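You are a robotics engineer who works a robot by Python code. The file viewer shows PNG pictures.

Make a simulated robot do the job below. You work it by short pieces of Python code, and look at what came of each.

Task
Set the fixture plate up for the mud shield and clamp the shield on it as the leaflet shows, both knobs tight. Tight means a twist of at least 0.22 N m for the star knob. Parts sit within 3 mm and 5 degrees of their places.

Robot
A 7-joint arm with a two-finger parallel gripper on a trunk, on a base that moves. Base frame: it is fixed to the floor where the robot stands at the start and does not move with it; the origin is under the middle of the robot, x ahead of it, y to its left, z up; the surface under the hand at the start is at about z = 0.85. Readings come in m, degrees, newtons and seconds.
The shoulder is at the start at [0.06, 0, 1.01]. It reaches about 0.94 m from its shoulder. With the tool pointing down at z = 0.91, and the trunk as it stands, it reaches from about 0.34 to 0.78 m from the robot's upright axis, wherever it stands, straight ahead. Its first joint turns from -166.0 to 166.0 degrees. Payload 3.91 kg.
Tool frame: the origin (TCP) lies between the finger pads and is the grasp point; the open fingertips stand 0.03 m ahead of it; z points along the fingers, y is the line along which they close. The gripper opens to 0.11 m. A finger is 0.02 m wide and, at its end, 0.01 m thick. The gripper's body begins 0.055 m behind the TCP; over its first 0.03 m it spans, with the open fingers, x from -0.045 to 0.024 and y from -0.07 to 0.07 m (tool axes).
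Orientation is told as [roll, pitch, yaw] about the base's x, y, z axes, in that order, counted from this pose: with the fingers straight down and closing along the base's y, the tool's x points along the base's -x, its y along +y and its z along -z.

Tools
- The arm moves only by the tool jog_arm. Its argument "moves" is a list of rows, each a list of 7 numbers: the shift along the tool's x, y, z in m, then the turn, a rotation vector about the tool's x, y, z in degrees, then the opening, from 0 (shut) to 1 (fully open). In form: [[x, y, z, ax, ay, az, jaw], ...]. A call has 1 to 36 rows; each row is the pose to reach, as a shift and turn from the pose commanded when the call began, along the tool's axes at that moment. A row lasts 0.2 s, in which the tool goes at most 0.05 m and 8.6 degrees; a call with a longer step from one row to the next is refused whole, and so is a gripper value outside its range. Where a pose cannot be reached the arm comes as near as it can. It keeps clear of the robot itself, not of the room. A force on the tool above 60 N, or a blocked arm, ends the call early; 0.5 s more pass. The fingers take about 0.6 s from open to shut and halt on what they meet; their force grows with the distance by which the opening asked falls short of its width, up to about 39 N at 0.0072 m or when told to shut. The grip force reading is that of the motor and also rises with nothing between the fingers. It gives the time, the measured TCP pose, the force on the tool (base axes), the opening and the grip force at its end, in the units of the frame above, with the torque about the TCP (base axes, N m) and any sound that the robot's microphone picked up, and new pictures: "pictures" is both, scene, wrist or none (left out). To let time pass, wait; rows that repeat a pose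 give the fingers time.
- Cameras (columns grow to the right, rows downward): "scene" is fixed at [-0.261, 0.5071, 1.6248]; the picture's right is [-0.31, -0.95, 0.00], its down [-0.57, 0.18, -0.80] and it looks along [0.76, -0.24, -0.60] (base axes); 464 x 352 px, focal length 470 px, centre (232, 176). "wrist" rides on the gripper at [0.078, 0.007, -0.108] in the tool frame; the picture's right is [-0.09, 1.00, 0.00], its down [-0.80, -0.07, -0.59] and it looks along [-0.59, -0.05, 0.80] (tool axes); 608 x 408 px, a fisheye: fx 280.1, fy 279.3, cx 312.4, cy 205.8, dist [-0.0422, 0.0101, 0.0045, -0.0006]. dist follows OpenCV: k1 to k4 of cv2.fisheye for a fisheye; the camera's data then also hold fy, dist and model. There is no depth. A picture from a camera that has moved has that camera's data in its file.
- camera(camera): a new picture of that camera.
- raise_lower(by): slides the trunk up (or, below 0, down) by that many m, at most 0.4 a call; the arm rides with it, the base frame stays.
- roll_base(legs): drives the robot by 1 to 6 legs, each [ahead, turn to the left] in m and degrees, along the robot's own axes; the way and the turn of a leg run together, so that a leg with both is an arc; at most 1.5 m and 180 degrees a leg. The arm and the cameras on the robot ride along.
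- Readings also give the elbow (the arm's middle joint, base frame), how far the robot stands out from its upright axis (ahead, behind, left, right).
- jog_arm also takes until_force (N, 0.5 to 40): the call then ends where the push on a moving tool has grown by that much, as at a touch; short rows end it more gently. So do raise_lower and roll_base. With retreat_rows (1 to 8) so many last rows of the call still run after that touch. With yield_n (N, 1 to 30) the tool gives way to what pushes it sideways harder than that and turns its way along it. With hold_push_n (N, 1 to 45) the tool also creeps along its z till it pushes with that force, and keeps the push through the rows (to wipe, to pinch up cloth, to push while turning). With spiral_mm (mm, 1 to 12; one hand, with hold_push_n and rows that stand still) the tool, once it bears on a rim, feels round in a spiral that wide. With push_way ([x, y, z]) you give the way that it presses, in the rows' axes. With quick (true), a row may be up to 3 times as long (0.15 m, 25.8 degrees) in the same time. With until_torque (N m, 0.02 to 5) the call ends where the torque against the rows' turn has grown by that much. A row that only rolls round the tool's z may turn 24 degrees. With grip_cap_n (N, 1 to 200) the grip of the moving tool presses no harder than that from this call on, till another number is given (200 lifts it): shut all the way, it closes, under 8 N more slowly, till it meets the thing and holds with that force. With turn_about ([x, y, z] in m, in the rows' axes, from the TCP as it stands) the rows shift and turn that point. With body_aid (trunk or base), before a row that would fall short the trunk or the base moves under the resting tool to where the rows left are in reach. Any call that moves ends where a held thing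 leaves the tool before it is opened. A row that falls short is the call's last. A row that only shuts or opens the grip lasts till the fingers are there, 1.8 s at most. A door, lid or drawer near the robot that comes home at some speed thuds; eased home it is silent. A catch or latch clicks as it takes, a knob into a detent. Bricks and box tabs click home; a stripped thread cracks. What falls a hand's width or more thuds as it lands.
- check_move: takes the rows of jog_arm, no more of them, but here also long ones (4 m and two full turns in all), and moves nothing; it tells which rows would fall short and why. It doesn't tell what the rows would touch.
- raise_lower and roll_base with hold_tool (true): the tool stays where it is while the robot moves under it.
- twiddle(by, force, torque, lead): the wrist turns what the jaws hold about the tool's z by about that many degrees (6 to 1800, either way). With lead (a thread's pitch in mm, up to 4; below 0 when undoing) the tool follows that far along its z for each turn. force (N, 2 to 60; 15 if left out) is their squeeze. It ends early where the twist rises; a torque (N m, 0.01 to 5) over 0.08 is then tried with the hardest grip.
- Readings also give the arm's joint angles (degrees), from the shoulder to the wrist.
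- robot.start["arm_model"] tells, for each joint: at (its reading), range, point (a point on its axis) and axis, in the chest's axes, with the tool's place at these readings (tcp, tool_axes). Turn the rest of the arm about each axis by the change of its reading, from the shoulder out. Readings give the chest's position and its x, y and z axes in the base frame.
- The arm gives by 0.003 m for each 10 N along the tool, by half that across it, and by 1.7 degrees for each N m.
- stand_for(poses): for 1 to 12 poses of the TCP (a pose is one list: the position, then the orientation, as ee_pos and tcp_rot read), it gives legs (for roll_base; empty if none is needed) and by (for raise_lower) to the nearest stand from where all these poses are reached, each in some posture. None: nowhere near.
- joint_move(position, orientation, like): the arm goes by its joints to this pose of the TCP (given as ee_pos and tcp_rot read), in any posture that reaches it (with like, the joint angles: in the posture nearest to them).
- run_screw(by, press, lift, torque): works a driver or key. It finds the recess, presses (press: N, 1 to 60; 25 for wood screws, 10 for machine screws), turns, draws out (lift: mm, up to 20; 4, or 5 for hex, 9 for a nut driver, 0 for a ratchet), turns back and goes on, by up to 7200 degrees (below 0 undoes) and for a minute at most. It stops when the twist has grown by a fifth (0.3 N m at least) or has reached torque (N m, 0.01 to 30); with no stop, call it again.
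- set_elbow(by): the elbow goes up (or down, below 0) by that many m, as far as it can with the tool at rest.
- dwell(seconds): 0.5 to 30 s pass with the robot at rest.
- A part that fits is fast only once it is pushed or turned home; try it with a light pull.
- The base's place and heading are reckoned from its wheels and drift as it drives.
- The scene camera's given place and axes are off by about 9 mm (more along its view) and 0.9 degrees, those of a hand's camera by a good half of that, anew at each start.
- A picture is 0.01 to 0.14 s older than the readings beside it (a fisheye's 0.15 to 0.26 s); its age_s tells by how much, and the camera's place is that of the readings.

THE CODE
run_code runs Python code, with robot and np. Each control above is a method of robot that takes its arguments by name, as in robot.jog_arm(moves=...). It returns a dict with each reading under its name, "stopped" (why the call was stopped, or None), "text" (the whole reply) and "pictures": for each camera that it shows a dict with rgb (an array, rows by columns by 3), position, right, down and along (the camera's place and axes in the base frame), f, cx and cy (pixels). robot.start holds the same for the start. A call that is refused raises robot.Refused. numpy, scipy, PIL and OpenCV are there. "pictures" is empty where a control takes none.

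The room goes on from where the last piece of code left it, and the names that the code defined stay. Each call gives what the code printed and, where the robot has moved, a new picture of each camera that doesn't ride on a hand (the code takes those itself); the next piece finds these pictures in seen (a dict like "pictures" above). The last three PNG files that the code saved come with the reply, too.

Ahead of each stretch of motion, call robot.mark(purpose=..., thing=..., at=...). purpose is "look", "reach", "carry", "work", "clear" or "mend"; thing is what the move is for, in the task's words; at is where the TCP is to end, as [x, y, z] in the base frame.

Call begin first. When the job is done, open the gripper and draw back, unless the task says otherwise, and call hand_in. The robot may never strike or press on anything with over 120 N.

Request:
begin()

```text
The code runs in /workdir/runs/start0.
time: 0.0
ee_pos: [0.4071, -0.0675, 1.2008]
tcp_rot: [0.0, 0.0, 0.0]
force: [0.0, -0.6, 0.3]
wrist_torque: [0.0, -0.02, 0.0]
finger_gap: 0.1099
finger_force: 0.0
joint angles: [21.1, -5.6, 9.1, 99.5, 0.9, 86.1, -12.1]
elbow: [0.0639, 0.006, 1.3889]
trunk travel left (down, up): [-0.455, 0.155]
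robot x, y, heading: [-0.0019, -0.0007, 0.0]
stands out: [0.452, 0.25, 0.258, 0.258]
chest position: [-0.0007, 0.0009, 1.0103]
chest axes: [[1.0, 0.0, 0.0], [0.0, 1.0, -0.0001], [0.0, 0.0001, 1.0]]
at 0 s; pictures: scene
```

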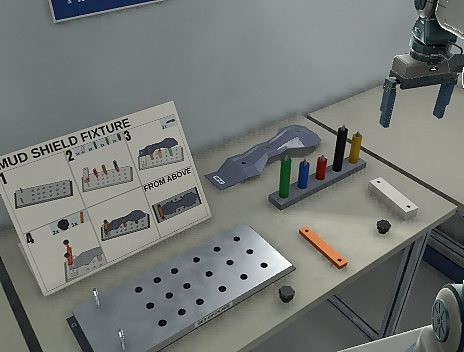

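```python
from PIL import Image
import cv2
print({k:v for k,v in robot.start.items() if k not in('pictures',)})
s=robot.camera(camera='scene'); w=robot.camera(camera='wrist')
S0=s['pictures']['scene']; W0=w['pictures']['wrist']
for P in (S0,W0): print({k:v for k,v in P.items() if k!='rgb'})
Image.fromarray(S0['rgb']).resize((464*3,352*3),Image.LANCZOS).save('s.png')
Image.fromarray(W0['rgb']).resize((608*2,408*2),Image.LANCZOS).save('w.png')
```

```text
{'stopped': None, 'text': 'time: 0.0\nee_pos: [0.4071, -0.0675, 1.2008]\ntcp_rot: [0.0, 0.0, 0.0]\nforce: [0.0, -0.6, 0.3]\nwrist_torque: [0.0, -0.02, 0.0]\nfinger_gap: 0.1099\nfinger_force: 0.0\njoint angles: [21.1, -5.6, 9.1, 99.5, 0.9, 86.1, -12.1]\nelbow: [0.0639, 0.006, 1.3889]\ntrunk travel left (down, up): [-0.455, 0.155]\nrobot x, y, heading: [-0.0019, -0.0007, 0.0]\nstands out: [0.452, 0.25, 0.258, 0.258]\nchest position: [-0.0007, 0.0009, 1.0103]\nchest axes: [[1.0, 0.0, 0.0], [0.0, 1.0, -0.0001], [0.0, 0.0001, 1.0]]', 'time': 0.0, 'ee_pos': [0.4071, -0.0675, 1.2008], 'tcp_rot': [0.0, 0.0, 0.0], 'force': [0.0, -0.6, 0.3], 'wrist_torque': [0.0, -0.02, 0.0], 'finger_gap': 0.1099, 'finger_force': 0.0, 'joint angles': [21.1, -5.6, 9.1, 99.5, 0.9, 86.1, -12.1], 'elbow': [0.0639, 0.006, 1.3889], 'trunk travel left (down, up)': [-0.455, 0.155], 'robot x, y, heading': [-0.0019, -0.0007, 0.0], 'stands out': [0.452, 0.25, 0.258, 0.258], 'chest position': [-0.0007, 0.0009, 1.0103], 'chest axes': [[1.0, 0.0, 0.0], [0.0, 1.0, -0.0001], [0.0, 0.0001, 1.0]], 'arm_model': {'at': [21.12, -5.62, 9.12, 99.47, 0.88, 86.05, -12.05], 'range': [[-164.0, 164.0], [-84.0, 118.0], [-147.0, 147.0], [2.0, 147.0], [-164.0, 164.0], [-115.0, 115.0], [-172.0, 172.0]], 'point': [[0.06, -0.0001, -0.1599], [0.06, -0.0001, 0.0001], [0.0496, 0.004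, 0.1135], [0.062, 0.0055, 0.3819], [0.1739, -0.0179, 0.4119], [0.4061, -0.0676, 0.3957], [0.4061, -0.0676, 0.3257]], 'axis': [[0.0, 0.0001, -1.0], [0.3604, 0.9328, 0.0001], [-0.0914, 0.0353, 0.9952], [0.2086, 0.9779, -0.0155], [0.9755, -0.2092, -0.0683], [0.2096, 0.9778, -0.0001], [0.0005, -0.0002, -1.0]], 'slides': [False, False, False, False, False, False, False], 'tcp': [0.4062, -0.0677, 0.1907], 'tool_axes': [[-1.0, 0.0009, -0.0005], [0.0009, 1.0, -0.0002], [0.0005, -0.0002, -1.0]]}}
{'position': array([-0.261 ,  0.5071,  1.6248]), 'right': array([-0.3059, -0.9521,  0.    ]), 'down': array([-0.5749,  0.1847, -0.7971]), 'along': array([ 0.7589, -0.2438, -0.6038]), 'f': 469.5, 'cx': 232.0, 'cy': 176.0, 'age_s': 0.031}
{'position': array([ 0.3279, -0.062 ,  1.3088]), 'right': array([9.020e-02, 9.959e-01, 1.000e-04]), 'down': array([ 0.8001, -0.0725,  0.5955]), 'along': array([ 0.5931, -0.0536, -0.8033]), 'f': 280.1, 'cx': 312.4, 'cy': 205.8, 'fy': 279.3, 'dist': array([-0.0422,  0.0101,  0.0045, -0.0006]), 'model': 'fisheye', 'age_s': 0.195}
at 0 s; pictures: s.png, w.png
```

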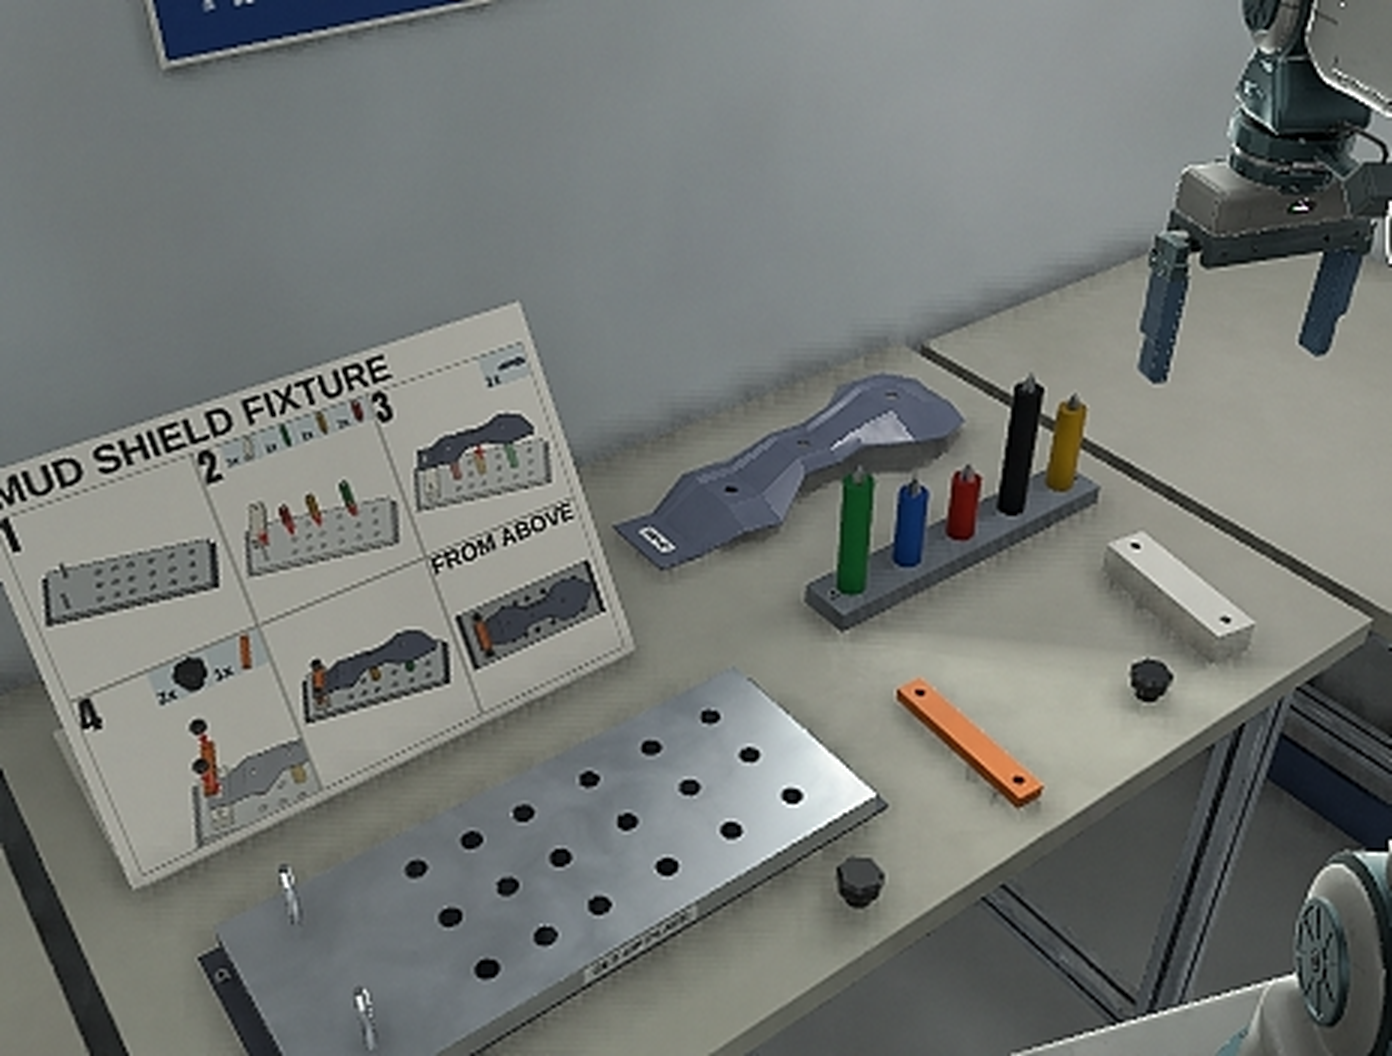

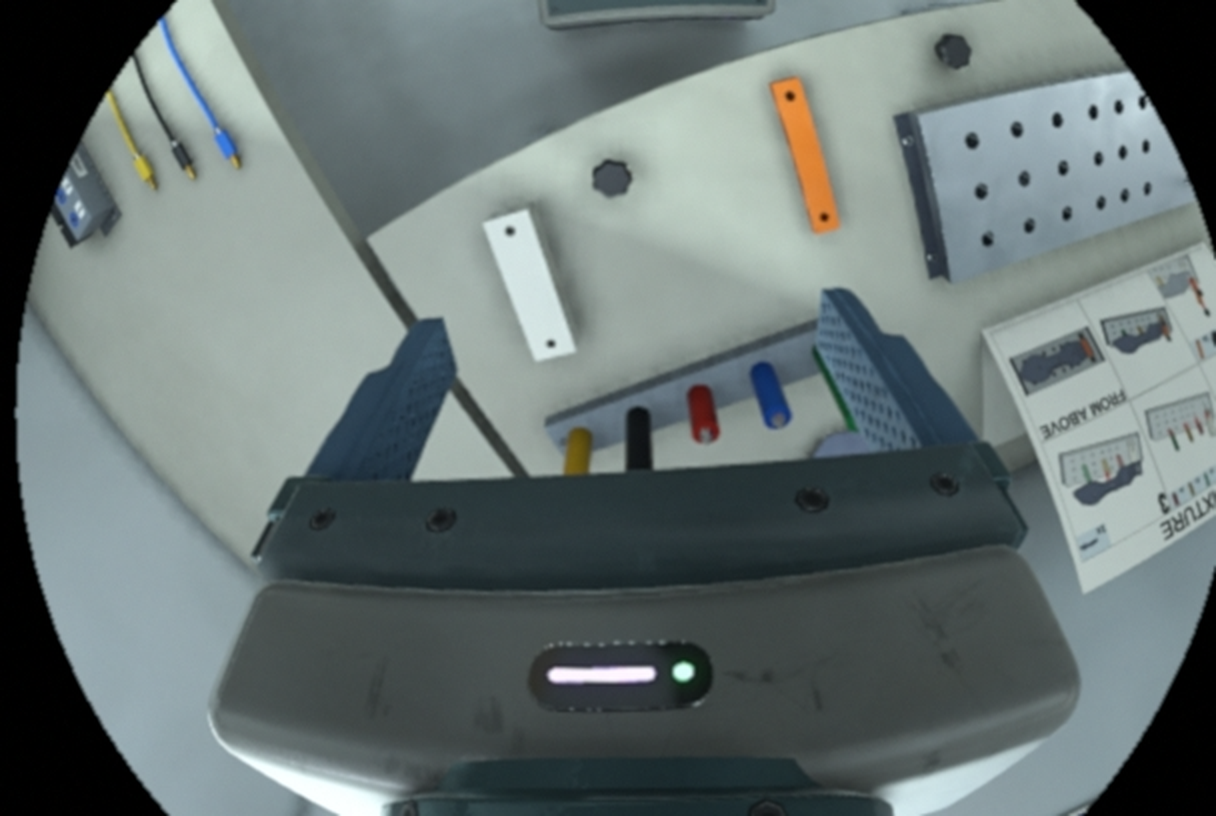

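```python
def avg(cam,n=8):
    ims=[];P=None
    for i in range(n):
        P=robot.camera(camera=cam)['pictures'][cam]; ims.append(P['rgb'].astype(float))
    P=dict(P); P['rgb']=np.clip(np.mean(ims,0),0,255).astype(np.uint8); P['sd']=np.std(ims,0).mean()
    return P
S0=avg('scene',12); W0=avg('wrist',8)
print(S0['sd'],W0['sd'])
def crop(P,box,k,name,rot=0):
    im=Image.fromarray(P['rgb'] if isinstance(P,dict) else P).crop(box); im=im.resize((int(im.width*k),int(im.height*k)),Image.BICUBIC)
    if rot: im=im.rotate(rot,expand=True)
    im.save(name)
crop(S0,(0,95,220,300),6,'a.png')
crop(S0,(60,115,190,200),11,'b.png')
crop(W0,(480,115,608,300),7,'c.png',180)
```

```text
0.7238254003776416 3.919227255342183
at 0 s; pictures: a.png, b.png, c.png
```

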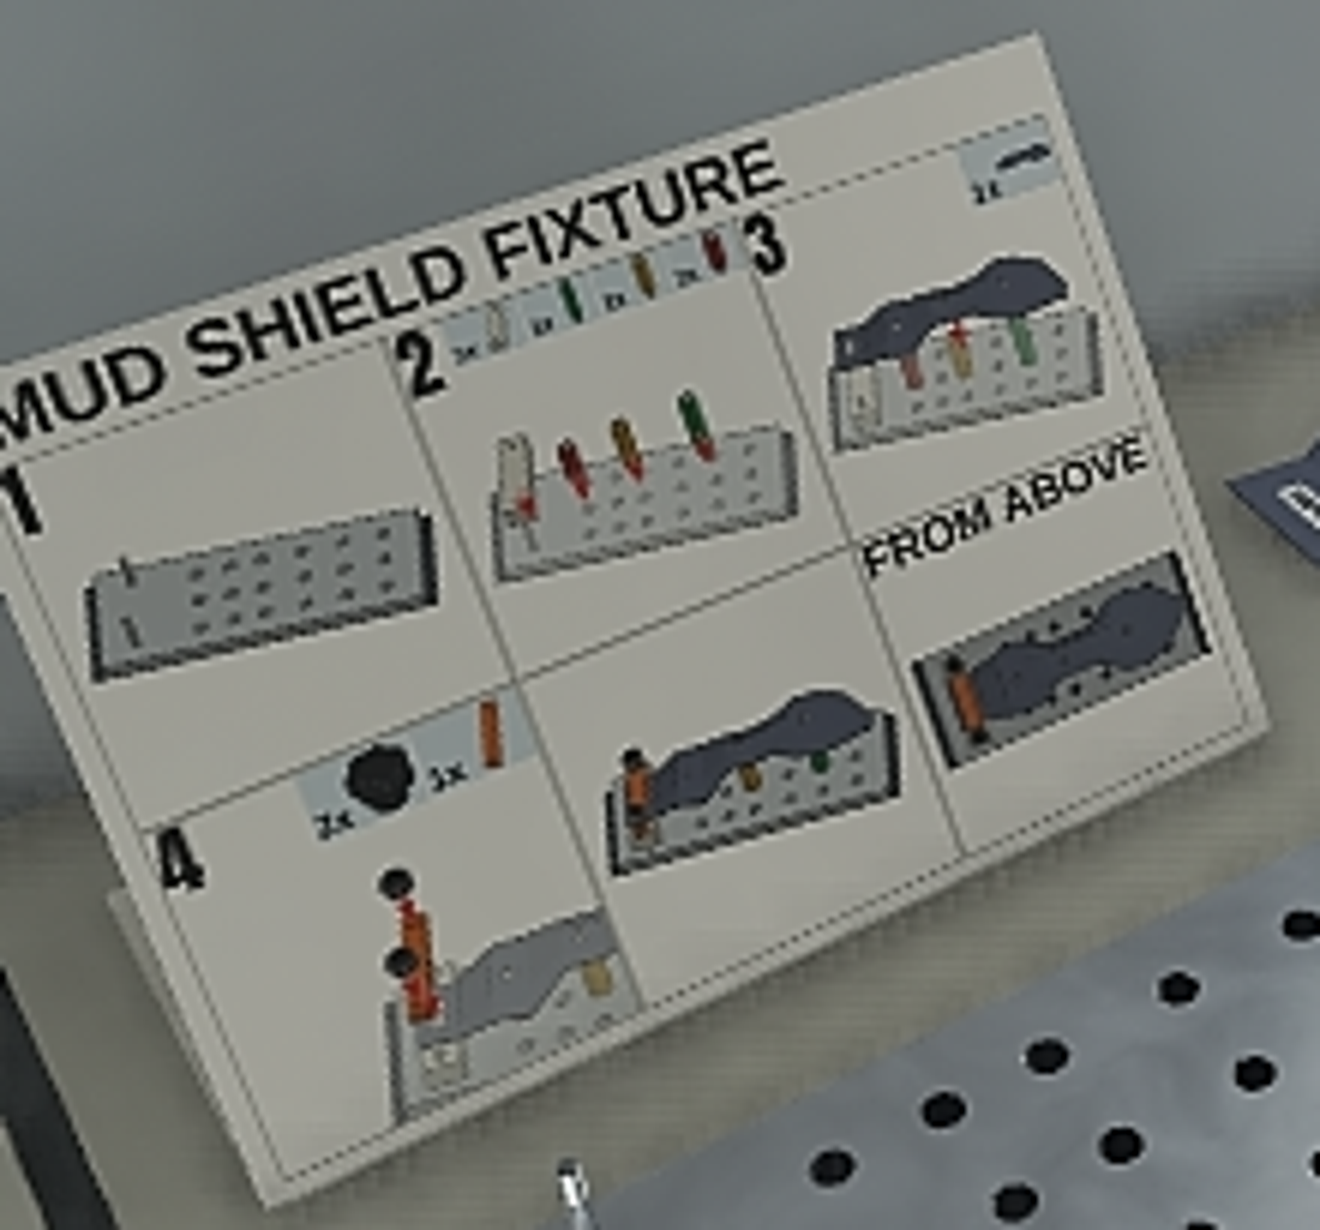

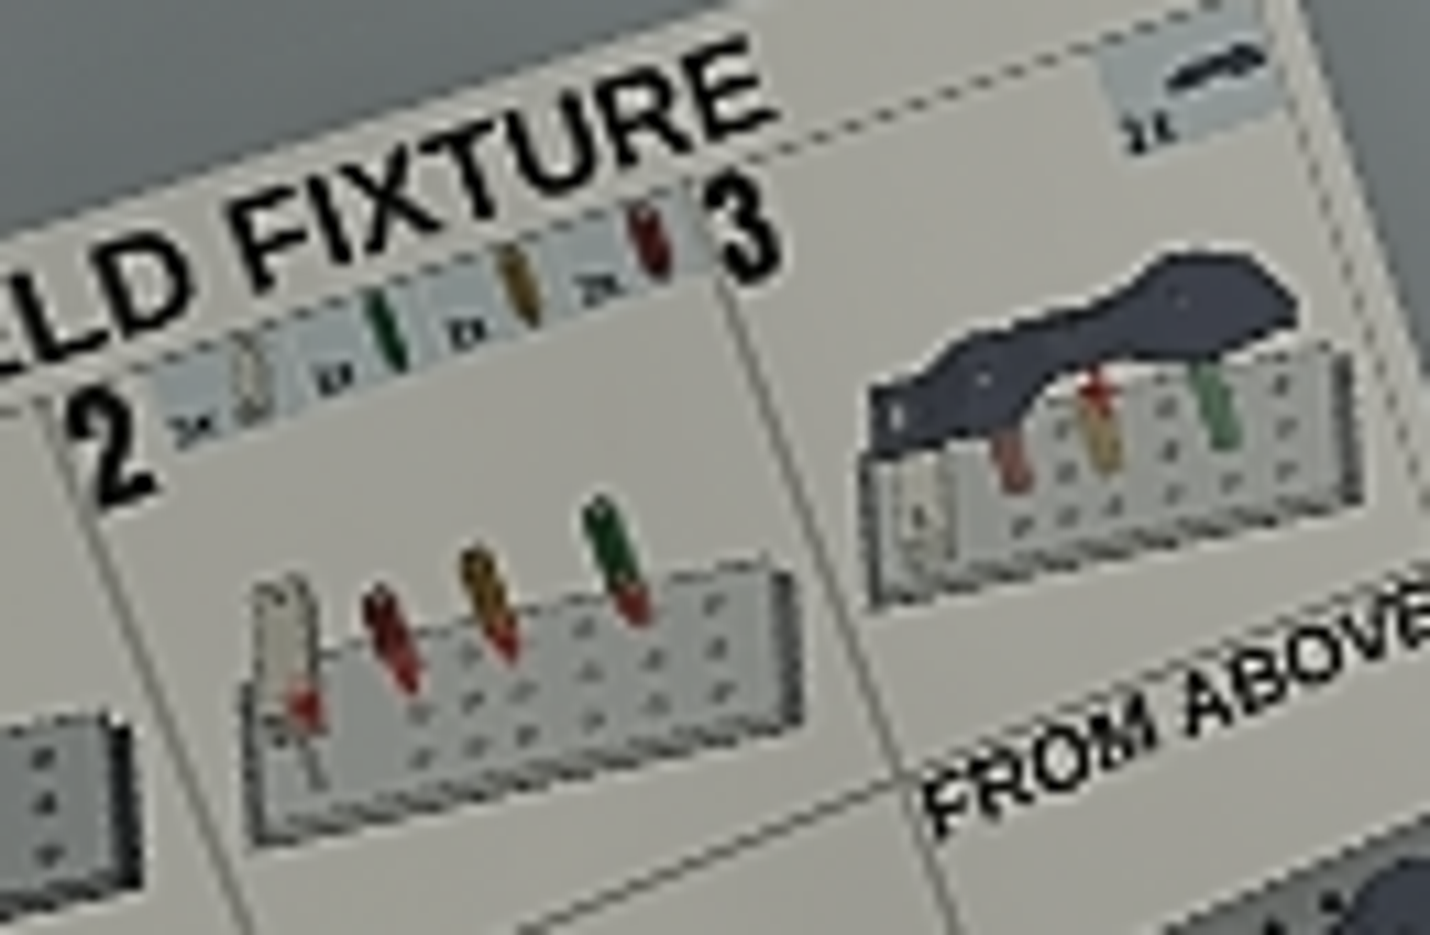

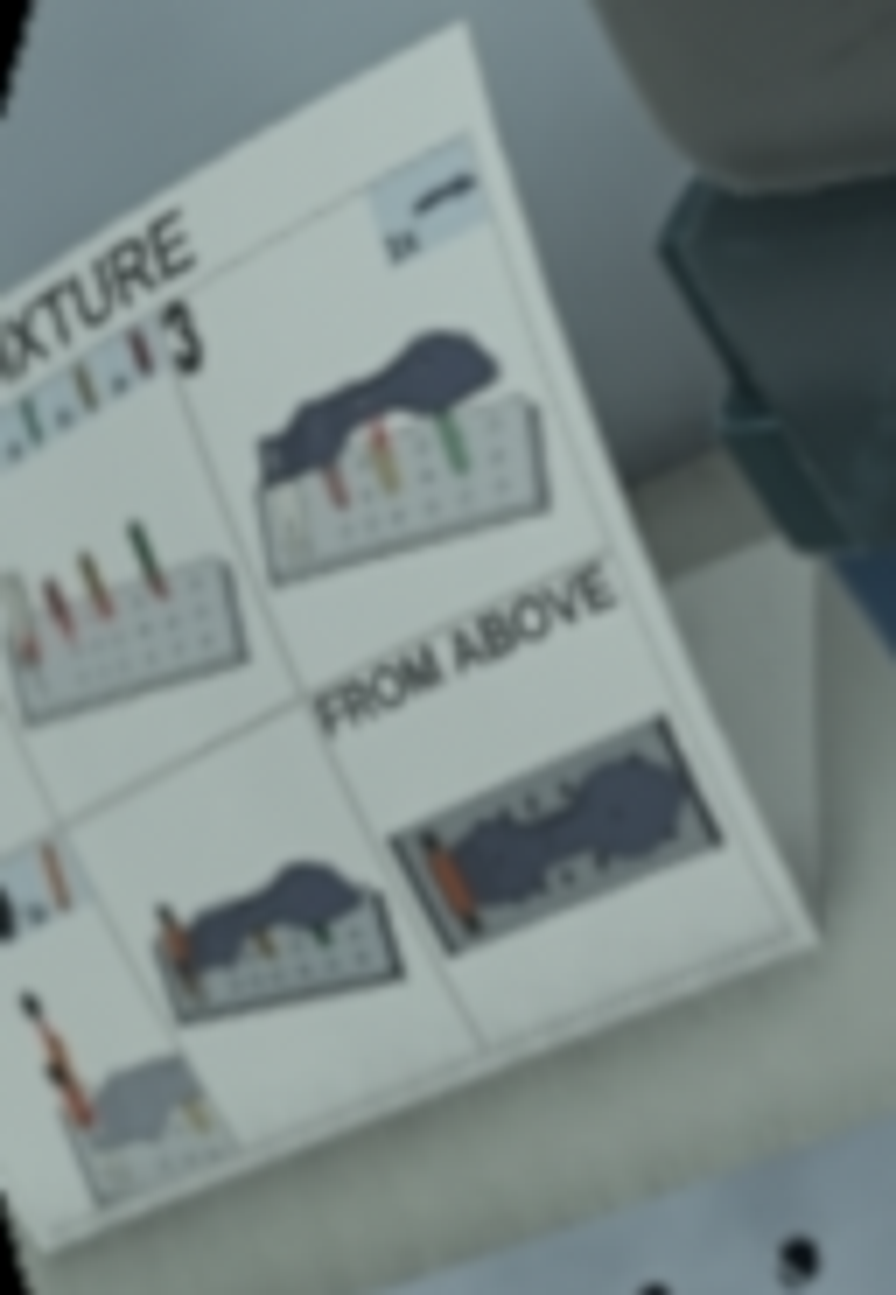

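```python
from scipy.spatial.transform import Rotation as Rot
from scipy.optimize import least_squares
np.set_printoptions(precision=4,suppress=True,linewidth=160)
def Rc(P): return np.array([P['right'],P['down'],P['along']]).T
def ray(P,u,v):
    if P.get('model')=='fisheye':
        x=(u-P['cx'])/P['f']; y=(v-P['cy'])/P['fy']; td=np.hypot(x,y); k=P['dist']; t=td
        for _ in range(20):
            t=t-(t*(1+k[0]*t**2+k[1]*t**4+k[2]*t**6+k[3]*t**8)-td)/(1+3*k[0]*t**2+5*k[1]*t**4+7*k[2]*t**6+9*k[3]*t**8)
        d=np.array([np.sin(t)*x/max(td,1e-9),np.sin(t)*y/max(td,1e-9),np.cos(t)])
    else:
        d=np.array([(u-P['cx'])/P['f'],(v-P['cy'])/P['f'],1.]); d/=np.linalg.norm(d)
    return Rc(P)@d
def proj(P,X):
    X=np.asarray(X,float); c=(X-P['position'])@Rc(P)
    if P.get('model')=='fisheye':
        r=np.hypot(c[...,0],c[...,1]); t=np.arctan2(r,c[...,2]); k=P['dist']
        td=t*(1+k[0]*t**2+k[1]*t**4+k[2]*t**6+k[3]*t**8); r=np.maximum(r,1e-12)
        return np.stack([P['cx']+P['f']*td*c[...,0]/r,P['cy']+P['fy']*td*c[...,1]/r],-1)
    return np.stack([P['cx']+P['f']*c[...,0]/c[...,2],P['cy']+P['f']*c[...,1]/c[...,2]],-1)
def onz(P,u,v,z):
    d=ray(P,u,v); return P['position']+d*(z-P['position'][2])/d[2]
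def tri(obs):
    A=np.zeros((3,3));b=np.zeros(3)
    for P,u,v in obs:
        d=ray(P,u,v);M=np.eye(3)-np.outer(d,d);A+=M;b+=M@P['position']
    X=np.linalg.solve(A,b); return X,[np.round(proj(P,X)-[u,v],1) for P,u,v in obs]
from PIL import ImageDraw
def gcrop(P,box,k,name,pts=None,step=10,gam=1.0):
    a=P['rgb'] if isinstance(P,dict) else P
    if gam!=1: a=(255*(a/255.)**gam).astype(np.uint8)
    im=Image.fromarray(a).crop(box); im=im.resize((im.width*k,im.height*k),Image.BICUBIC); d=ImageDraw.Draw(im)
    for u in range((box[0]//step+1)*step,box[2],step):
        x=(u-box[0]+.5)*k; d.line([x,0,x,8],fill=(255,255,0)); d.text((x+2,8),str(u),fill=(255,255,0))
    for v in range((box[1]//step+1)*step,box[3],step):
        y=(v-box[1]+.5)*k; d.line([0,y,8,y],fill=(255,255,0)); d.text((10,y-5),str(v),fill=(255,255,0))
    if pts is not None:
        for u,v in np.reshape(pts,(-1,2)):
            x=(u-box[0]+.5)*k;y=(v-box[1]+.5)*k; d.ellipse([x-1.5,y-1.5,x+1.5,y+1.5],fill=(255,0,255))
    im.save(name)
def s3(x,y): return (x/3-.5,y/3-.5)
def w2(x,y): return (x/2-.5,y/2-.5)
pairs={'white near':((1225,619),(510,231)),'white far':((1135,546),(551,343)),'or near':((1018,779),(790,96)),'or far':((920,692),(824,217)),
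'h6n':((791,796),(972,141)),'h6m':((750,754),(981,191)),'h6f':((710,716),(987,240)),'h5n':((731,830),(1017,129)),'h5m':((690,787),(1024,179)),'h5f':((651,747),(1029,226)),
'h3m':((561,857),(1098,159)),'h1m':((450,917),(1146,147)),'knobA':((1151,673),(612,177)),'knobB':((861,876),(953,50)),'redtip':((967,466),(706,438)),'bluetip':((913,478),(779,423))}
for k,(a,b) in pairs.items(): print(k,*tri([(S0,*s3(*a)),(W0,*w2(*b))]))
gcrop(S0,(195,110,430,240),6,'a.png'); gcrop(S0,(55,210,310,352),5,'b.png'); gcrop(W0,(230,10,500,250),5,'c.png')
```

```text
white near [ 0.4551 -0.1765  0.8598] [array([-2.8, -1.1]), array([-3.2, -2.5])]
white far [ 0.5628 -0.1567  0.8646] [array([-2.6, -1.8]), array([-2.9, -3.4])]
or near [0.3562 0.0645 0.8491] [array([-2.3, -1.5]), array([-2.4, -2.7])]
or far [0.4629 0.0945 0.8514] [array([-2.1, -2. ]), array([-2.2, -3.2])]
h6n [0.3804 0.235  0.8645] [array([-2. , -2.1]), array([-1.9, -2.9])]
h6m [0.4267 0.2496 0.8666] [array([-1.8, -2.1]), array([-1.7, -2.9])]
h6f [0.4747 0.265  0.8663] [array([-1.8, -2.4]), array([-1.7, -3.1])]
h5n [0.3618 0.2866 0.8665] [array([-1.9, -2. ]), array([-1.7, -2.7])]
h5m [0.4092 0.3016 0.8668] [array([-1.8, -2.2]), array([-1.7, -2.8])]
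h5f [0.4562 0.3171 0.8672] [array([-1.7, -2.4]), array([-1.6, -3. ])]
h3m [0.3738 0.405  0.8683] [array([-1.8, -2.3]), array([-1.5, -2.6])]
h1m [0.3463 0.4857 0.8696] [array([-1.7, -2.4]), array([-1.3, -2.4])]
knobA [ 0.4195 -0.0858  0.8564] [array([-2.4, -1.2]), array([-2.7, -2.5])]
knobB [0.2997 0.214  0.8605] [array([-1.8, -1.5]), array([-1.7, -2.2])]
redtip [ 0.6316 -0.0223  0.9337] [array([-1.2, -1.9]), array([-1.3, -3. ])]
bluetip [0.6119 0.0387 0.9464] [array([-1. , -1.7]), array([-1.1, -2.7])]
at 0 s; pictures: a.png, b.png, c.png
```

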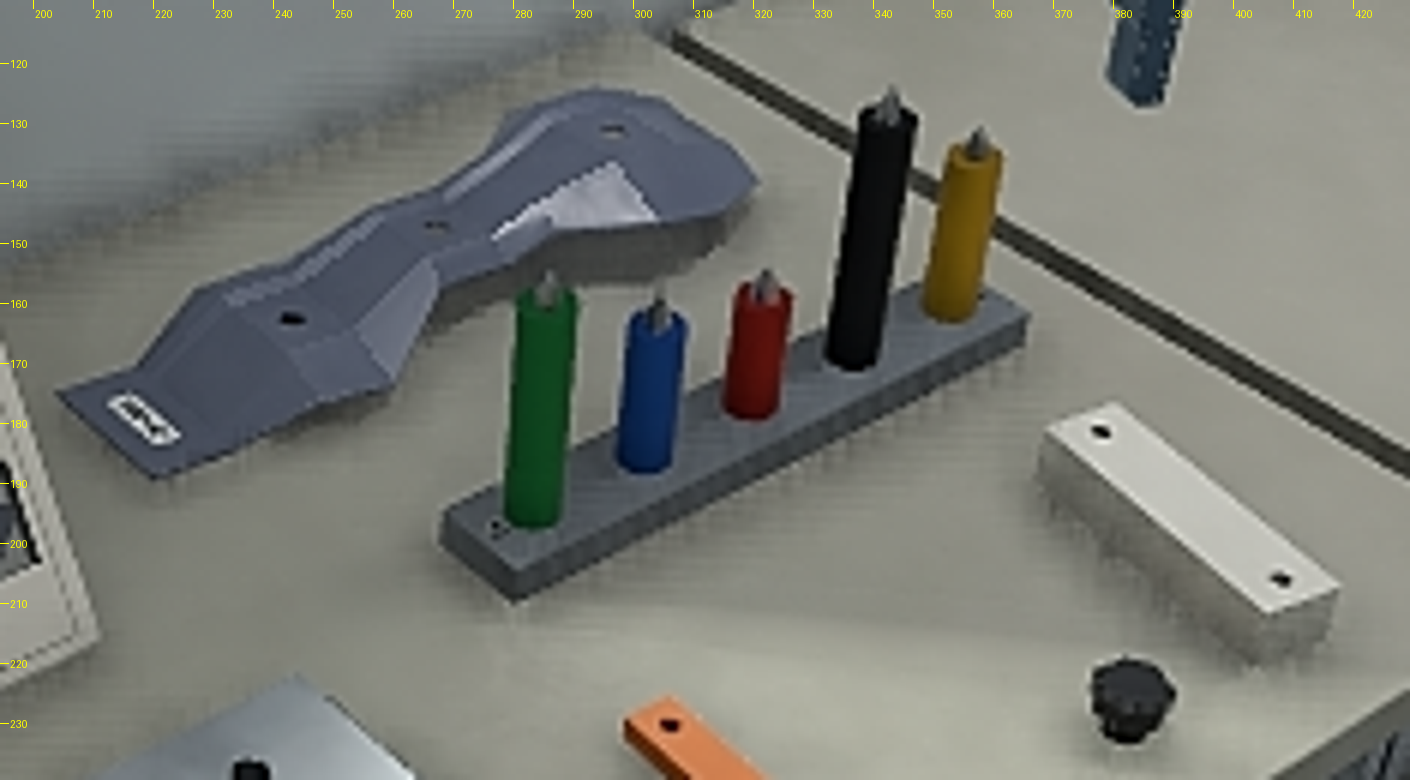

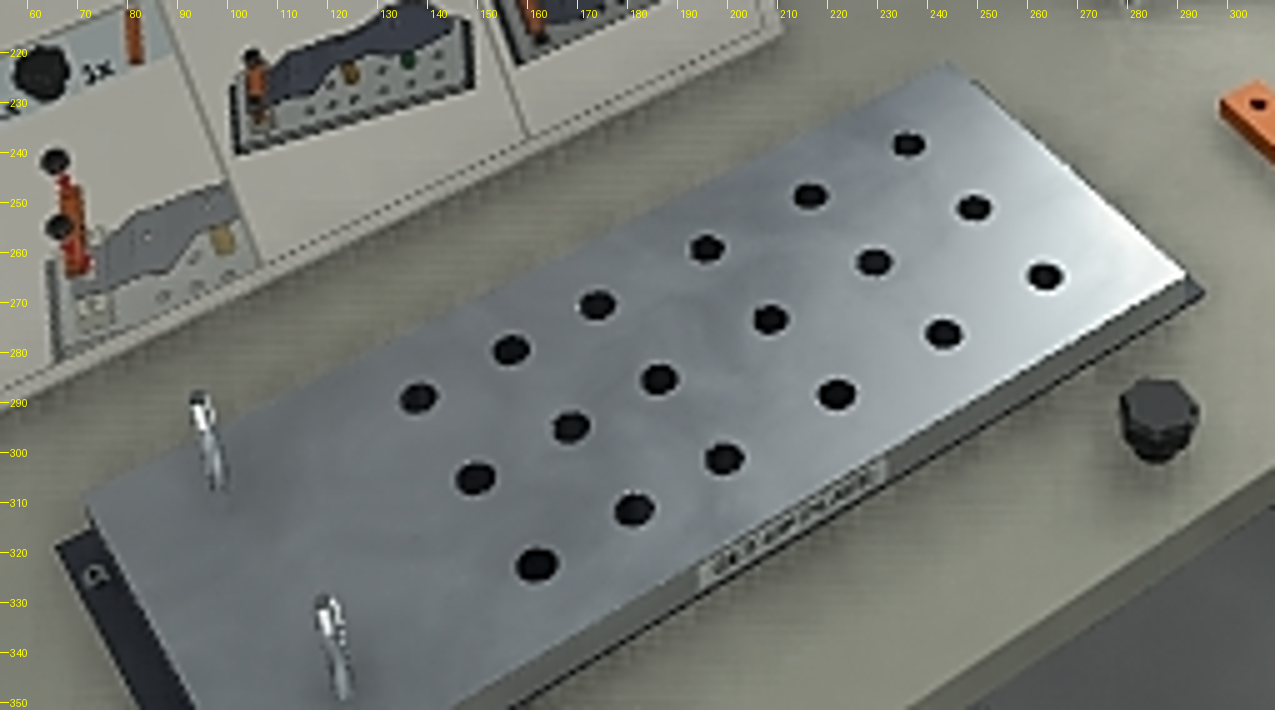

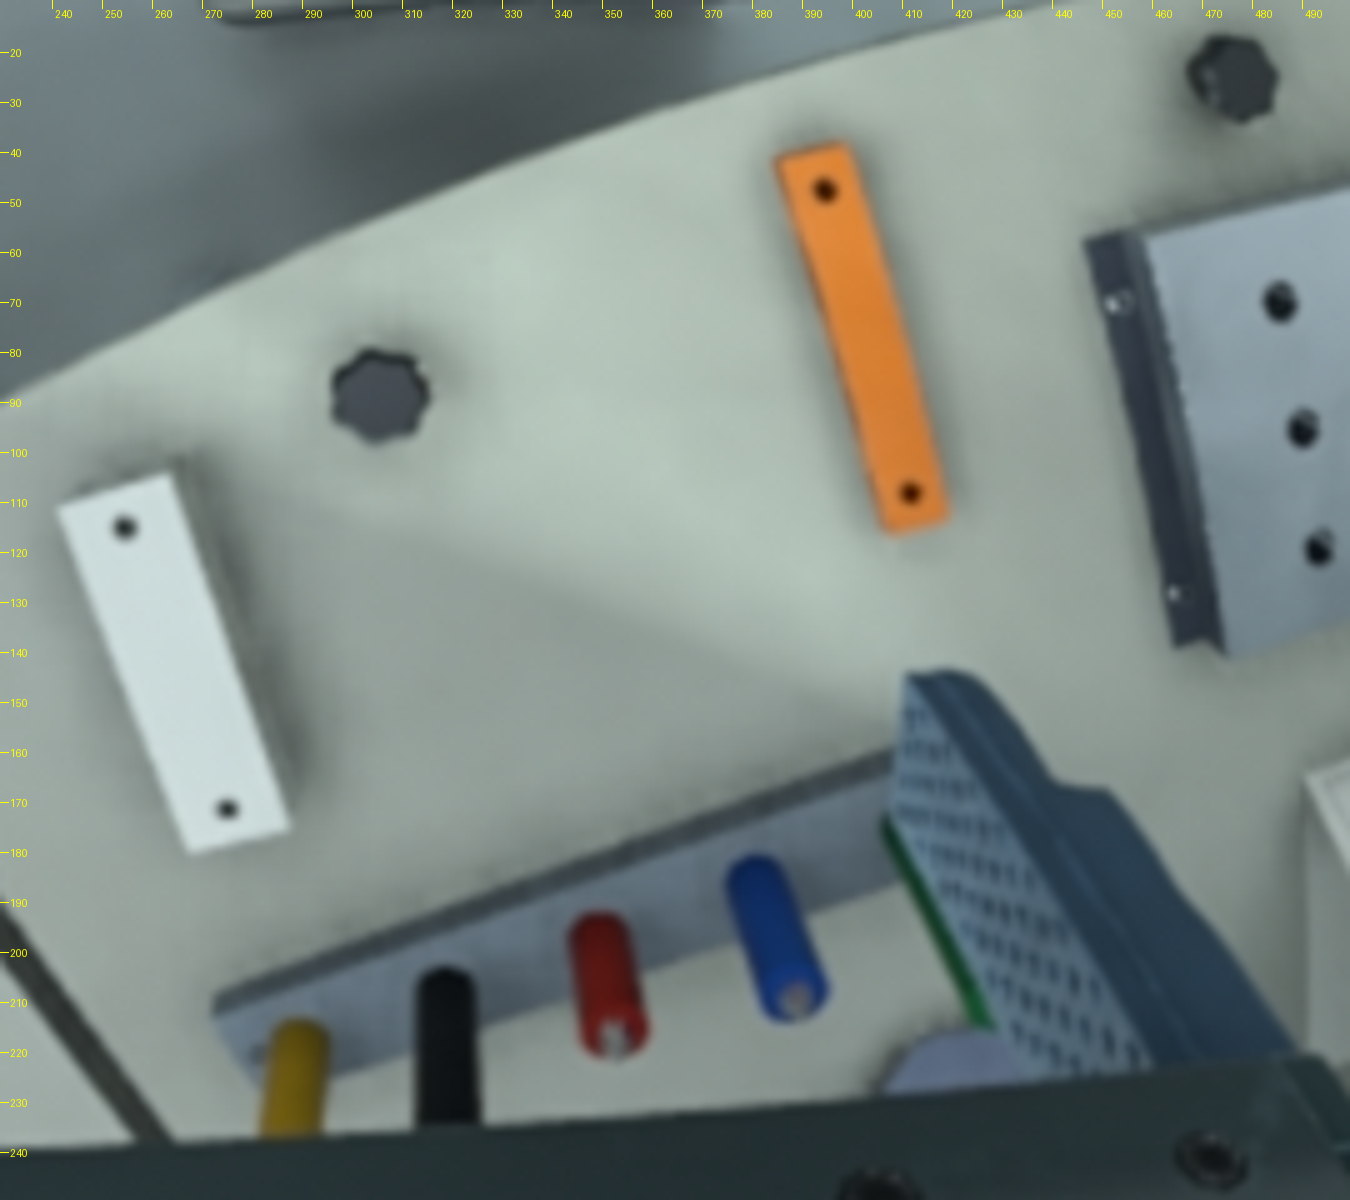

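```python
R0=np.diag([-1.,1,-1])
def Rtool(rpy): return Rot.from_euler('xyz',rpy,degrees=True).as_matrix()@R0
def rpy_of(R): return Rot.from_matrix(R@R0.T).as_euler('xyz',degrees=True)
p0=np.array(robot.start['ee_pos']);Rt=Rtool([0,0,0])
tips=np.array([[sx*.01,sy*yy,.03] for sx in(-1,1) for sy in(-1,1) for yy in(.055,.065)])
gcrop(W0,(140,130,520,260),4,'a.png',proj(W0,p0+tips@Rt.T),gam=.7)
gcrop(S0,(370,40,464,135),10,'b.png',proj(S0,p0+tips@Rt.T),gam=.7)
print(proj(W0,p0))
for n,(u,v,z) in {'studF':(98,306.5,.87),'studN':(123.3,348,.87),'tabA':(204,175.3,.853),'tabB':(220.5,189.3,.853),'sh1':(243,162.5,.878),'sh2':(267.3,147,.885),'sh3':(296.5,131,.895),'leafBL':(44,295.5,.85),'leafBR':(211,216,.85),
 'green':(283,194,.865),'blue':(302,185,.865),'red':(319.5,176.5,.865),'black':(336.5,168.3,.865),'yel':(353,160.5,.865),'h1m':(149.5,305,.87),'h6m':(249.5,251,.87)}.items(): print(n,onz(S0,u,v,z))
print(tri([(S0,*s3(518,302)),(W0,*w2(1084,593))]),tri([(S0,*s3(635,649)),(W0,*w2(982,330))]))
print(robot.stand_for(poses=[[.51,-.167,.885,0,0,10],[.32,.58,.91,0,0,18],[.37,.6,.93,0,0,18],[.67,-.145,.93,0,0,18],[.78,.04,.89,0,0,100],[.78,.04,1.05,0,0,100],[.374,.405,.93,0,0,108]])['text'])
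print(robot.stand_for(poses=[[.78,.04,.89,0,0,-80],[.78,.04,1.05,0,0,-80],[.374,.405,.93,0,0,-72]])['text'])
```

```text
[315.8598 204.6595]
studF [0.3667 0.5796 0.87  ]
studN [0.2607 0.5444 0.87  ]
tabA [0.7354 0.2672 0.853 ]
tabB [0.6633 0.2419 0.853 ]
sh1 [0.7267 0.1582 0.878 ]
sh2 [0.7681 0.0712 0.885 ]
sh3 [ 0.8072 -0.0358  0.895 ]
leafBL [0.445  0.6843 0.85  ]
leafBR [0.5737 0.2932 0.85  ]
green [0.5818 0.0997 0.865 ]
blue [0.6009 0.038  0.865 ]
red [ 0.6202 -0.022   0.865 ]
black [ 0.6397 -0.0829  0.865 ]
yel [ 0.6587 -0.1445  0.865 ]
h1m [0.3396 0.4835 0.87  ]
h6m [0.4159 0.2492 0.87  ]
(array([0.7208, 0.3395, 1.1085]), [array([-0.4, -2.8]), array([-0.4, -3.2])]) (array([0.5825, 0.2938, 0.8511]), [array([-1.4, -2.4]), array([-1.3, -2.9])])
legs: [[0.0, 18.4], [0.2372, 0.0], [0.0, -18.4]]
by: -0.1
legs: [[0.225, 0.0]]
by: -0.1
at 0 s; pictures: scene, a.png, b.png
```

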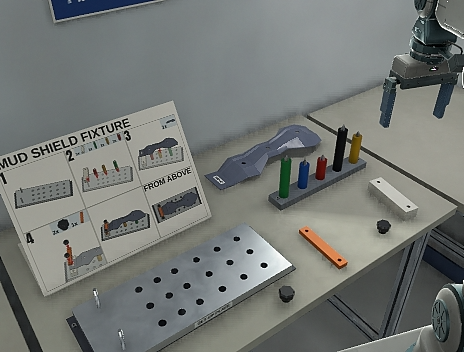

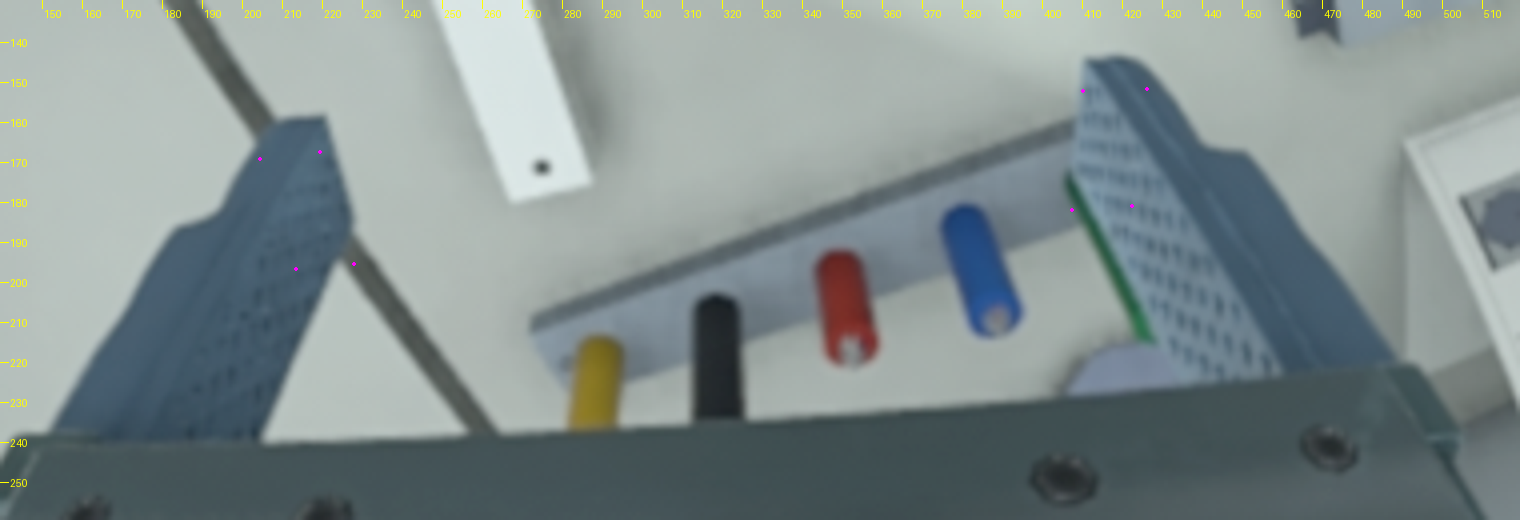

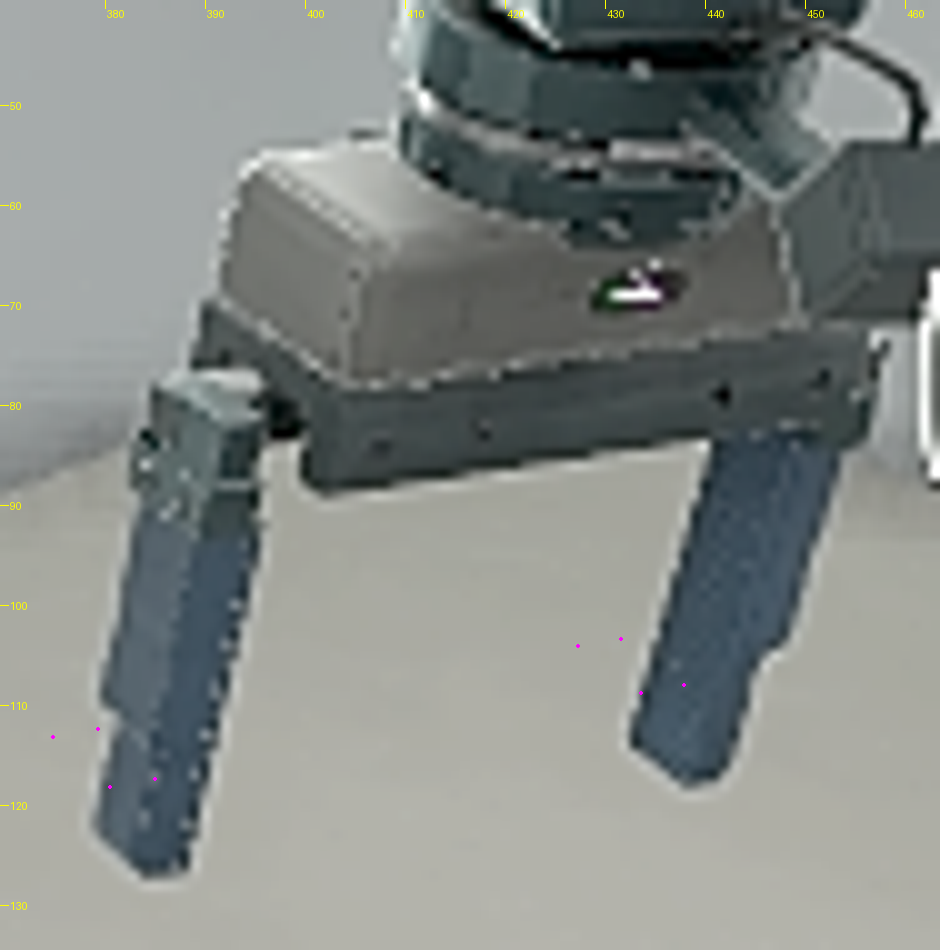

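```python
# ---- bundle adjustment ----
VIEWS={'S':S0,'W0':W0}; OBS={}   # OBS[name]=[(view,u,v,sigma)]
def add(n,view,u,v,s=.4):
    OBS[n]=[o for o in OBS.get(n,[]) if o[0]!=view]+[(view,u,v,s)]
def blob(P,u,v,r,dark=True):
    g=P['rgb'].astype(float).mean(2)
    for it in range(4):
        yy,xx=np.mgrid[max(0,int(v-r-3)):min(g.shape[0],int(v+r+4)),max(0,int(u-r-3)):min(g.shape[1],int(u+r+4))]; d=np.hypot(xx-u,yy-v); G=g[yy,xx]
        bg=np.median(G[(d>r-1)&(d<r+1)]); ex=(G[d<r].min() if dark else G[d<r].max())
        w=np.clip(((bg-G)/(bg-ex)-.2)/.4,0,1)*(d<r); u=(w*xx).sum()/w.sum(); v=(w*yy).sum()/w.sum()
    return u,v
sc={'h1f':(416,868),'h2f':(471,839),'h3f':(523,812),'h4f':(589,778),'h5f':(651,747),'h6f':(710,716),'h1m':(450,917),'h2m':(508,886),'h3m':(561,857),'h4m':(627,821),'h5m':(690,787),'h6m':(750,754),'h1n':(487,968),'h2n':(546,935),'h3n':(599,904),'h4n':(667,866),'h5n':(731,830),'h6n':(791,796),'wn':(1225,619),'wf':(1135,546),'on':(1018,779),'of':(920,692)}
wc={'h6n':(972,141),'h5n':(1017,129),'h4n':(1057,120),'h3n':(1093,112),'h2n':(1118,107),'h6m':(981,191),'h5m':(1024,179),'h4m':(1063,168),'h3m':(1098,159),'h2m':(1123,152),'h1m':(1146,147),'h6f':(987,240),'h5f':(1029,226),'h4f':(1067,214),'h3f':(1101,203),'h2f':(1124,195),'h1f':(1147,188),'wn':(510,231),'wf':(551,343),'on':(790,96),'of':(824,217)}
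for n,a in sc.items(): add(n,'S',*blob(S0,*s3(*a),6.5 if n[0]=='h' else 3),.3)
for n,a in wc.items(): add(n,'W0',*blob(W0,*w2(*a),6 if n[0]=='h' else 4.5),.3)
TOOLOBS=[('W0',[.01,-.055,.03],220.8,158.3,1.),('W0',[-.01,-.055,.03],228,184.5,1.5),('W0',[.01,.055,.03],410.7,144.2,1.),('W0',[-.01,.055,.03],407,171.5,1.5)]
KNOWN=[('S',p0+Rt@[.01,.055,.03],388.5,126,1.),('S',p0+Rt@[-.01,-.055,.03],432.3,113.8,1.),('S',p0+Rt@[.01,-.055,.03],438.5,118.5,1.)]
KNOWN+=[(v,p0+Rt@x,u,vv,s) for v,x,u,vv,s in TOOLOBS]
CAL=np.zeros(12)
def cor(P,cal=None):
    cal=CAL if cal is None else cal
    c=cal[:6] if P.get('model')=='fisheye' else cal[6:12]
    R=Rc(P); U,_,Vt=np.linalg.svd(R); R=U@Vt; R2=R@Rot.from_rotvec(c[3:]).as_matrix(); Q=dict(P)
    Q['position']=P['position']+R@c[:3]; Q['right'],Q['down'],Q['along']=R2.T; return Q
LM={}
def BA(verbose=True,extra=None):
    global CAL,COV
    names=[n for n in OBS if len(OBS[n])>=2]
    V={k:cor(P) for k,P in VIEWS.items()}
    X0=np.array([tri([(V[o[0]],o[1],o[2]) for o in OBS[n]])[0] for n in names]); ix={n:i for i,n in enumerate(names)}
    byv={}
    for n in names:
        for o in OBS[n]: byv.setdefault(o[0],[]).append((ix[n],o[1],o[2],o[3]))
    byv={k:np.array(v) for k,v in byv.items()}
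    hs=[ix[n] for n in names if n[0]=='h']
    def f(x):
        X=x[12:].reshape(-1,3); V={k:cor(P,x[:12]) for k,P in VIEWS.items()}; r=[]
        for k,a in byv.items(): r.append(((proj(V[k],X[a[:,0].astype(int)])-a[:,1:3])/a[:,3:4]).ravel())
        for v,Xk,u,vv,s in KNOWN: r.append((proj(V[v],Xk)-[u,vv])/s)
        r+= [x[:3]/.004,x[3:6]/.007,x[6:9]/np.array([.007,.007,.012]),x[9:12]/.012]
        r.append((X[hs,2]-X[hs,2].mean())/.0002)
        for a,b in (('wn','wf'),('on','of'),('studN','studF')):
            if a in ix and b in ix: r.append([(X[ix[a],2]-X[ix[b],2])/.0002])
        if extra: r.append(extra({n:X[i] for n,i in ix.items()}))
        return np.concatenate(r)
    s=least_squares(f,np.r_[CAL,X0.ravel()],loss='soft_l1',f_scale=2.,x_scale=.001)
    CAL=s.x[:12]; COV=np.linalg.inv(s.jac.T@s.jac); sd=np.sqrt(np.diag(COV))
    for n,i in ix.items(): LM[n]=s.x[12+3*i:15+3*i]
    if verbose:
        print('cost',s.cost,'wrist',CAL[:3]*1e3,np.degrees(CAL[3:6]),'sd',sd[:3]*1e3,np.degrees(sd[3:6]),'\nscene',CAL[6:9]*1e3,np.degrees(CAL[9:]))
        for k,a in byv.items():
            e=proj(cor(VIEWS[k]),s.x[12:].reshape(-1,3)[a[:,0].astype(int)])-a[:,1:3]; print(' ',k,len(a),'rms %.2f'%np.sqrt((e**2).mean()),e.mean(0).round(2),end=';')
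        print(); print('known',[ (proj(cor(VIEWS[v]),Xk)-[u,vv]).round(1).tolist() for v,Xk,u,vv,s_ in KNOWN])
        for n,i in ix.items():
            if n[0]!='h' or n[2]=='m': print(n,LM[n],(sd[12+3*i:15+3*i]*1e3).round(1))
BA()
def rel(p,R,pc,Rcmd): return list(Rcmd.T@(np.asarray(p)-pc))+list(Rot.from_matrix(Rcmd.T@R).as_rotvec(degrees=True))
for p,y in (([.51,-.167,.885],10),([.32,.57,.91],18),([.37,.59,.93],18),([.66,-.145,.93],18),([.78,.04,.89],105),([.78,.04,.89],-75),([.374,.405,.93],108),([.374,.405,.93],-72)):
    print(p,y,robot.check_move(moves=[rel(p,Rtool([0,0,y]),p0,Rt)+[1]])['text'])
```

```text
cost 7.508237070845902 wrist [ 0.9469  4.9082 -0.5425] [-0.2372 -0.406  -0.2091] sd [0.7291 0.8215 1.0104] [0.2556 0.2168 0.2275] 
scene [ 3.9153 -7.7368  0.2282] [ 0.4754 -0.6564 -0.4655]
  S 21 rms 0.06 [-0.  0.];  W0 21 rms 0.06 [-0. -0.];
known [[0.7, 0.4], [-0.3, -0.6], [-0.2, -0.5], [0.0, -0.4], [0.8, 1.7], [-0.5, -0.9], [0.6, 1.7]]
h1m [0.356  0.4849 0.8717] [3.1 6.1 4.4]
h2m [0.37   0.4439 0.8717] [3.  5.6 4.4]
h3m [0.3837 0.4045 0.8717] [2.8 5.2 4.4]
h4m [0.4016 0.3523 0.8717] [2.7 4.6 4.4]
h5m [0.4194 0.3009 0.8717] [2.6 4.1 4.4]
h6m [0.4376 0.2491 0.8717] [2.5 3.5 4.4]
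wn [ 0.4609 -0.1713  0.8799] [2.4 1.7 5. ]
wf [ 0.5709 -0.1538  0.8799] [3.7 1.7 5. ]
on [0.3658 0.063  0.8601] [1.8 1.7 4.5]
of [0.4731 0.0941 0.8601] [2.5 2.1 4.5]
[0.51, -0.167, 0.885] 10 every row is in reach
[0.32, 0.57, 0.91] 18 every row is in reach
[0.37, 0.59, 0.93] 18 every row is in reach
[0.66, -0.145, 0.93] 18 every row is in reach
[0.78, 0.04, 0.89] 105 every row is in reach
[0.78, 0.04, 0.89] -75 every row is in reach
[0.374, 0.405, 0.93] 108 every row is in reach
[0.374, 0.405, 0.93] -72 every row is in reach
at 0 s; pictures: scene
```

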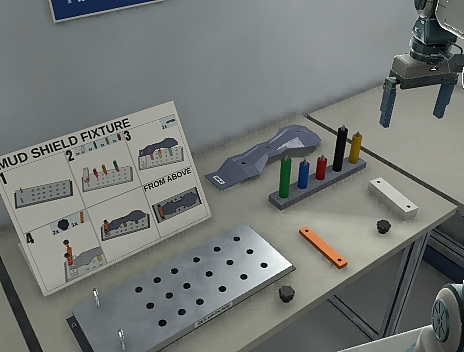

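```python
ST={'p':p0.copy(),'R':Rt.copy(),'jaw':1.0,'r':robot.start}
def Y(y): return Rtool([0,0,y])
def brief(r): 
    print({k:r.get(k) for k in('stopped','ee_pos','tcp_rot','force','wrist_torque','finger_gap','finger_force','joint angles')})
    for l in r['text'].split('\n'):
        if l.split(':')[0] not in('time','ee_pos','tcp_rot','force','wrist_torque','finger_gap','finger_force','joint angles','elbow','trunk travel left (down, up)','robot x, y, heading','stands out','chest position','chest axes'): print('  >>',l)
def sync(r): ST['p']=np.array(r['ee_pos']); ST['R']=Rtool(r['tcp_rot']); ST['r']=r
def run(poses,**kw):
    rows=[[float(x) for x in rel(p,R,ST['p'],ST['R'])]+[float(j)] for p,R,j in poses]
    r=robot.jog_arm(moves=rows,**kw); ST['r']=r; ST['jaw']=poses[-1][2]
    if r['stopped'] or 'hold_push_n' in kw or 'yield_n' in kw: sync(r)
    else: ST['p']=np.array(poses[-1][0],float); ST['R']=poses[-1][1]
    brief(r); return r
def path(pts,R1=None,jaw=None,step=.04,rad=.05,rs=(0,1),js=(0,1),dstep=7.5):
    # rounded polyline from the commanded pose, eased at both ends
    P=[ST['p']]+[np.array(p,float) for p in pts]; D=[P[0]]
    for i in range(1,len(P)-1):
        a=P[i-1]-P[i];b=P[i+1]-P[i];la=np.linalg.norm(a);lb=np.linalg.norm(b)
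        A=P[i]+a/la*min(rad,la*.5);B=P[i]+b/lb*min(rad,lb*.5)
        D+=[(1-t)**2*A+2*t*(1-t)*P[i]+t*t*B for t in np.linspace(0,1,12)]
    D=np.array(D+[P[-1]]); s=np.r_[0,np.cumsum(np.linalg.norm(np.diff(D,axis=0),axis=1))]; L=max(s[-1],1e-9)
    R1=ST['R'] if R1 is None else R1; rv=Rot.from_matrix(ST['R'].T@R1).as_rotvec(); jaw=ST['jaw'] if jaw is None else jaw
    m=max(L/step,np.degrees(np.linalg.norm(rv))/(rs[1]-rs[0])/dstep); n=max(2,int(np.ceil(m+1.8)))
    w=np.minimum(1,np.minimum(np.arange(n)+1,n-np.arange(n))*.37); t=np.cumsum(w)/w.sum(); out=[]
    for x in t:
        a=np.clip((x-rs[0])/(rs[1]-rs[0]),0,1); b=np.clip((x-js[0])/(js[1]-js[0]),0,1)
        out.append((np.array([np.interp(x*L,s,D[:,k]) for k in range(3)]),ST['R']@Rot.from_rotvec(rv*a).as_matrix(),ST['jaw']+(jaw-ST['jaw'])*b))
    return out
def snap(name,n=5):
    import time; time.sleep(.3)
    robot.camera(camera='wrist'); P=avg('wrist',n); P['p']=np.array(ST['r']['ee_pos']); P['R']=Rtool(ST['r']['tcp_rot']); VIEWS[name]=P; return P
def show(P,name='w.png',pts=None,gam=.8): gcrop(P,(0,0,608,408),2,name,pts,step=50,gam=gam)
def yawof(a,b): d=b-a; return np.degrees(np.arctan2(d[1],d[0]))
c=(LM['wn']+LM['wf'])/2; yw=yawof(LM['wn'],LM['wf']); print(c,yw)
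tgt=[c[0],c[1],.965]
robot.mark(purpose='reach',thing='white rest block',at=[c[0],c[1],.889])
run(path([[c[0],c[1],1.03],tgt],Y(yw),.6))
W1=snap('W1'); show(W1,pts=proj(cor(W1),np.array(list(LM.values()))))
```

```text
[ 0.5159 -0.1625  0.8799] 9.035189573557549
{'stopped': None, 'ee_pos': [0.5142, -0.1626, 0.9656], 'tcp_rot': [0.1, 0.1, 9.2], 'force': [-0.5, -0.6, 0.1], 'wrist_torque': [0.0, 0.04, 0.01], 'finger_gap': 0.0654, 'finger_force': 0.2, 'joint angles': [24.2, 22.2, 5.5, 104.4, -2.4, 53.6, -26.9]}
  >> joints allow a turn about the tool's z of: [250.0, -200.0]
at 3 s; pictures: scene, w.png
```

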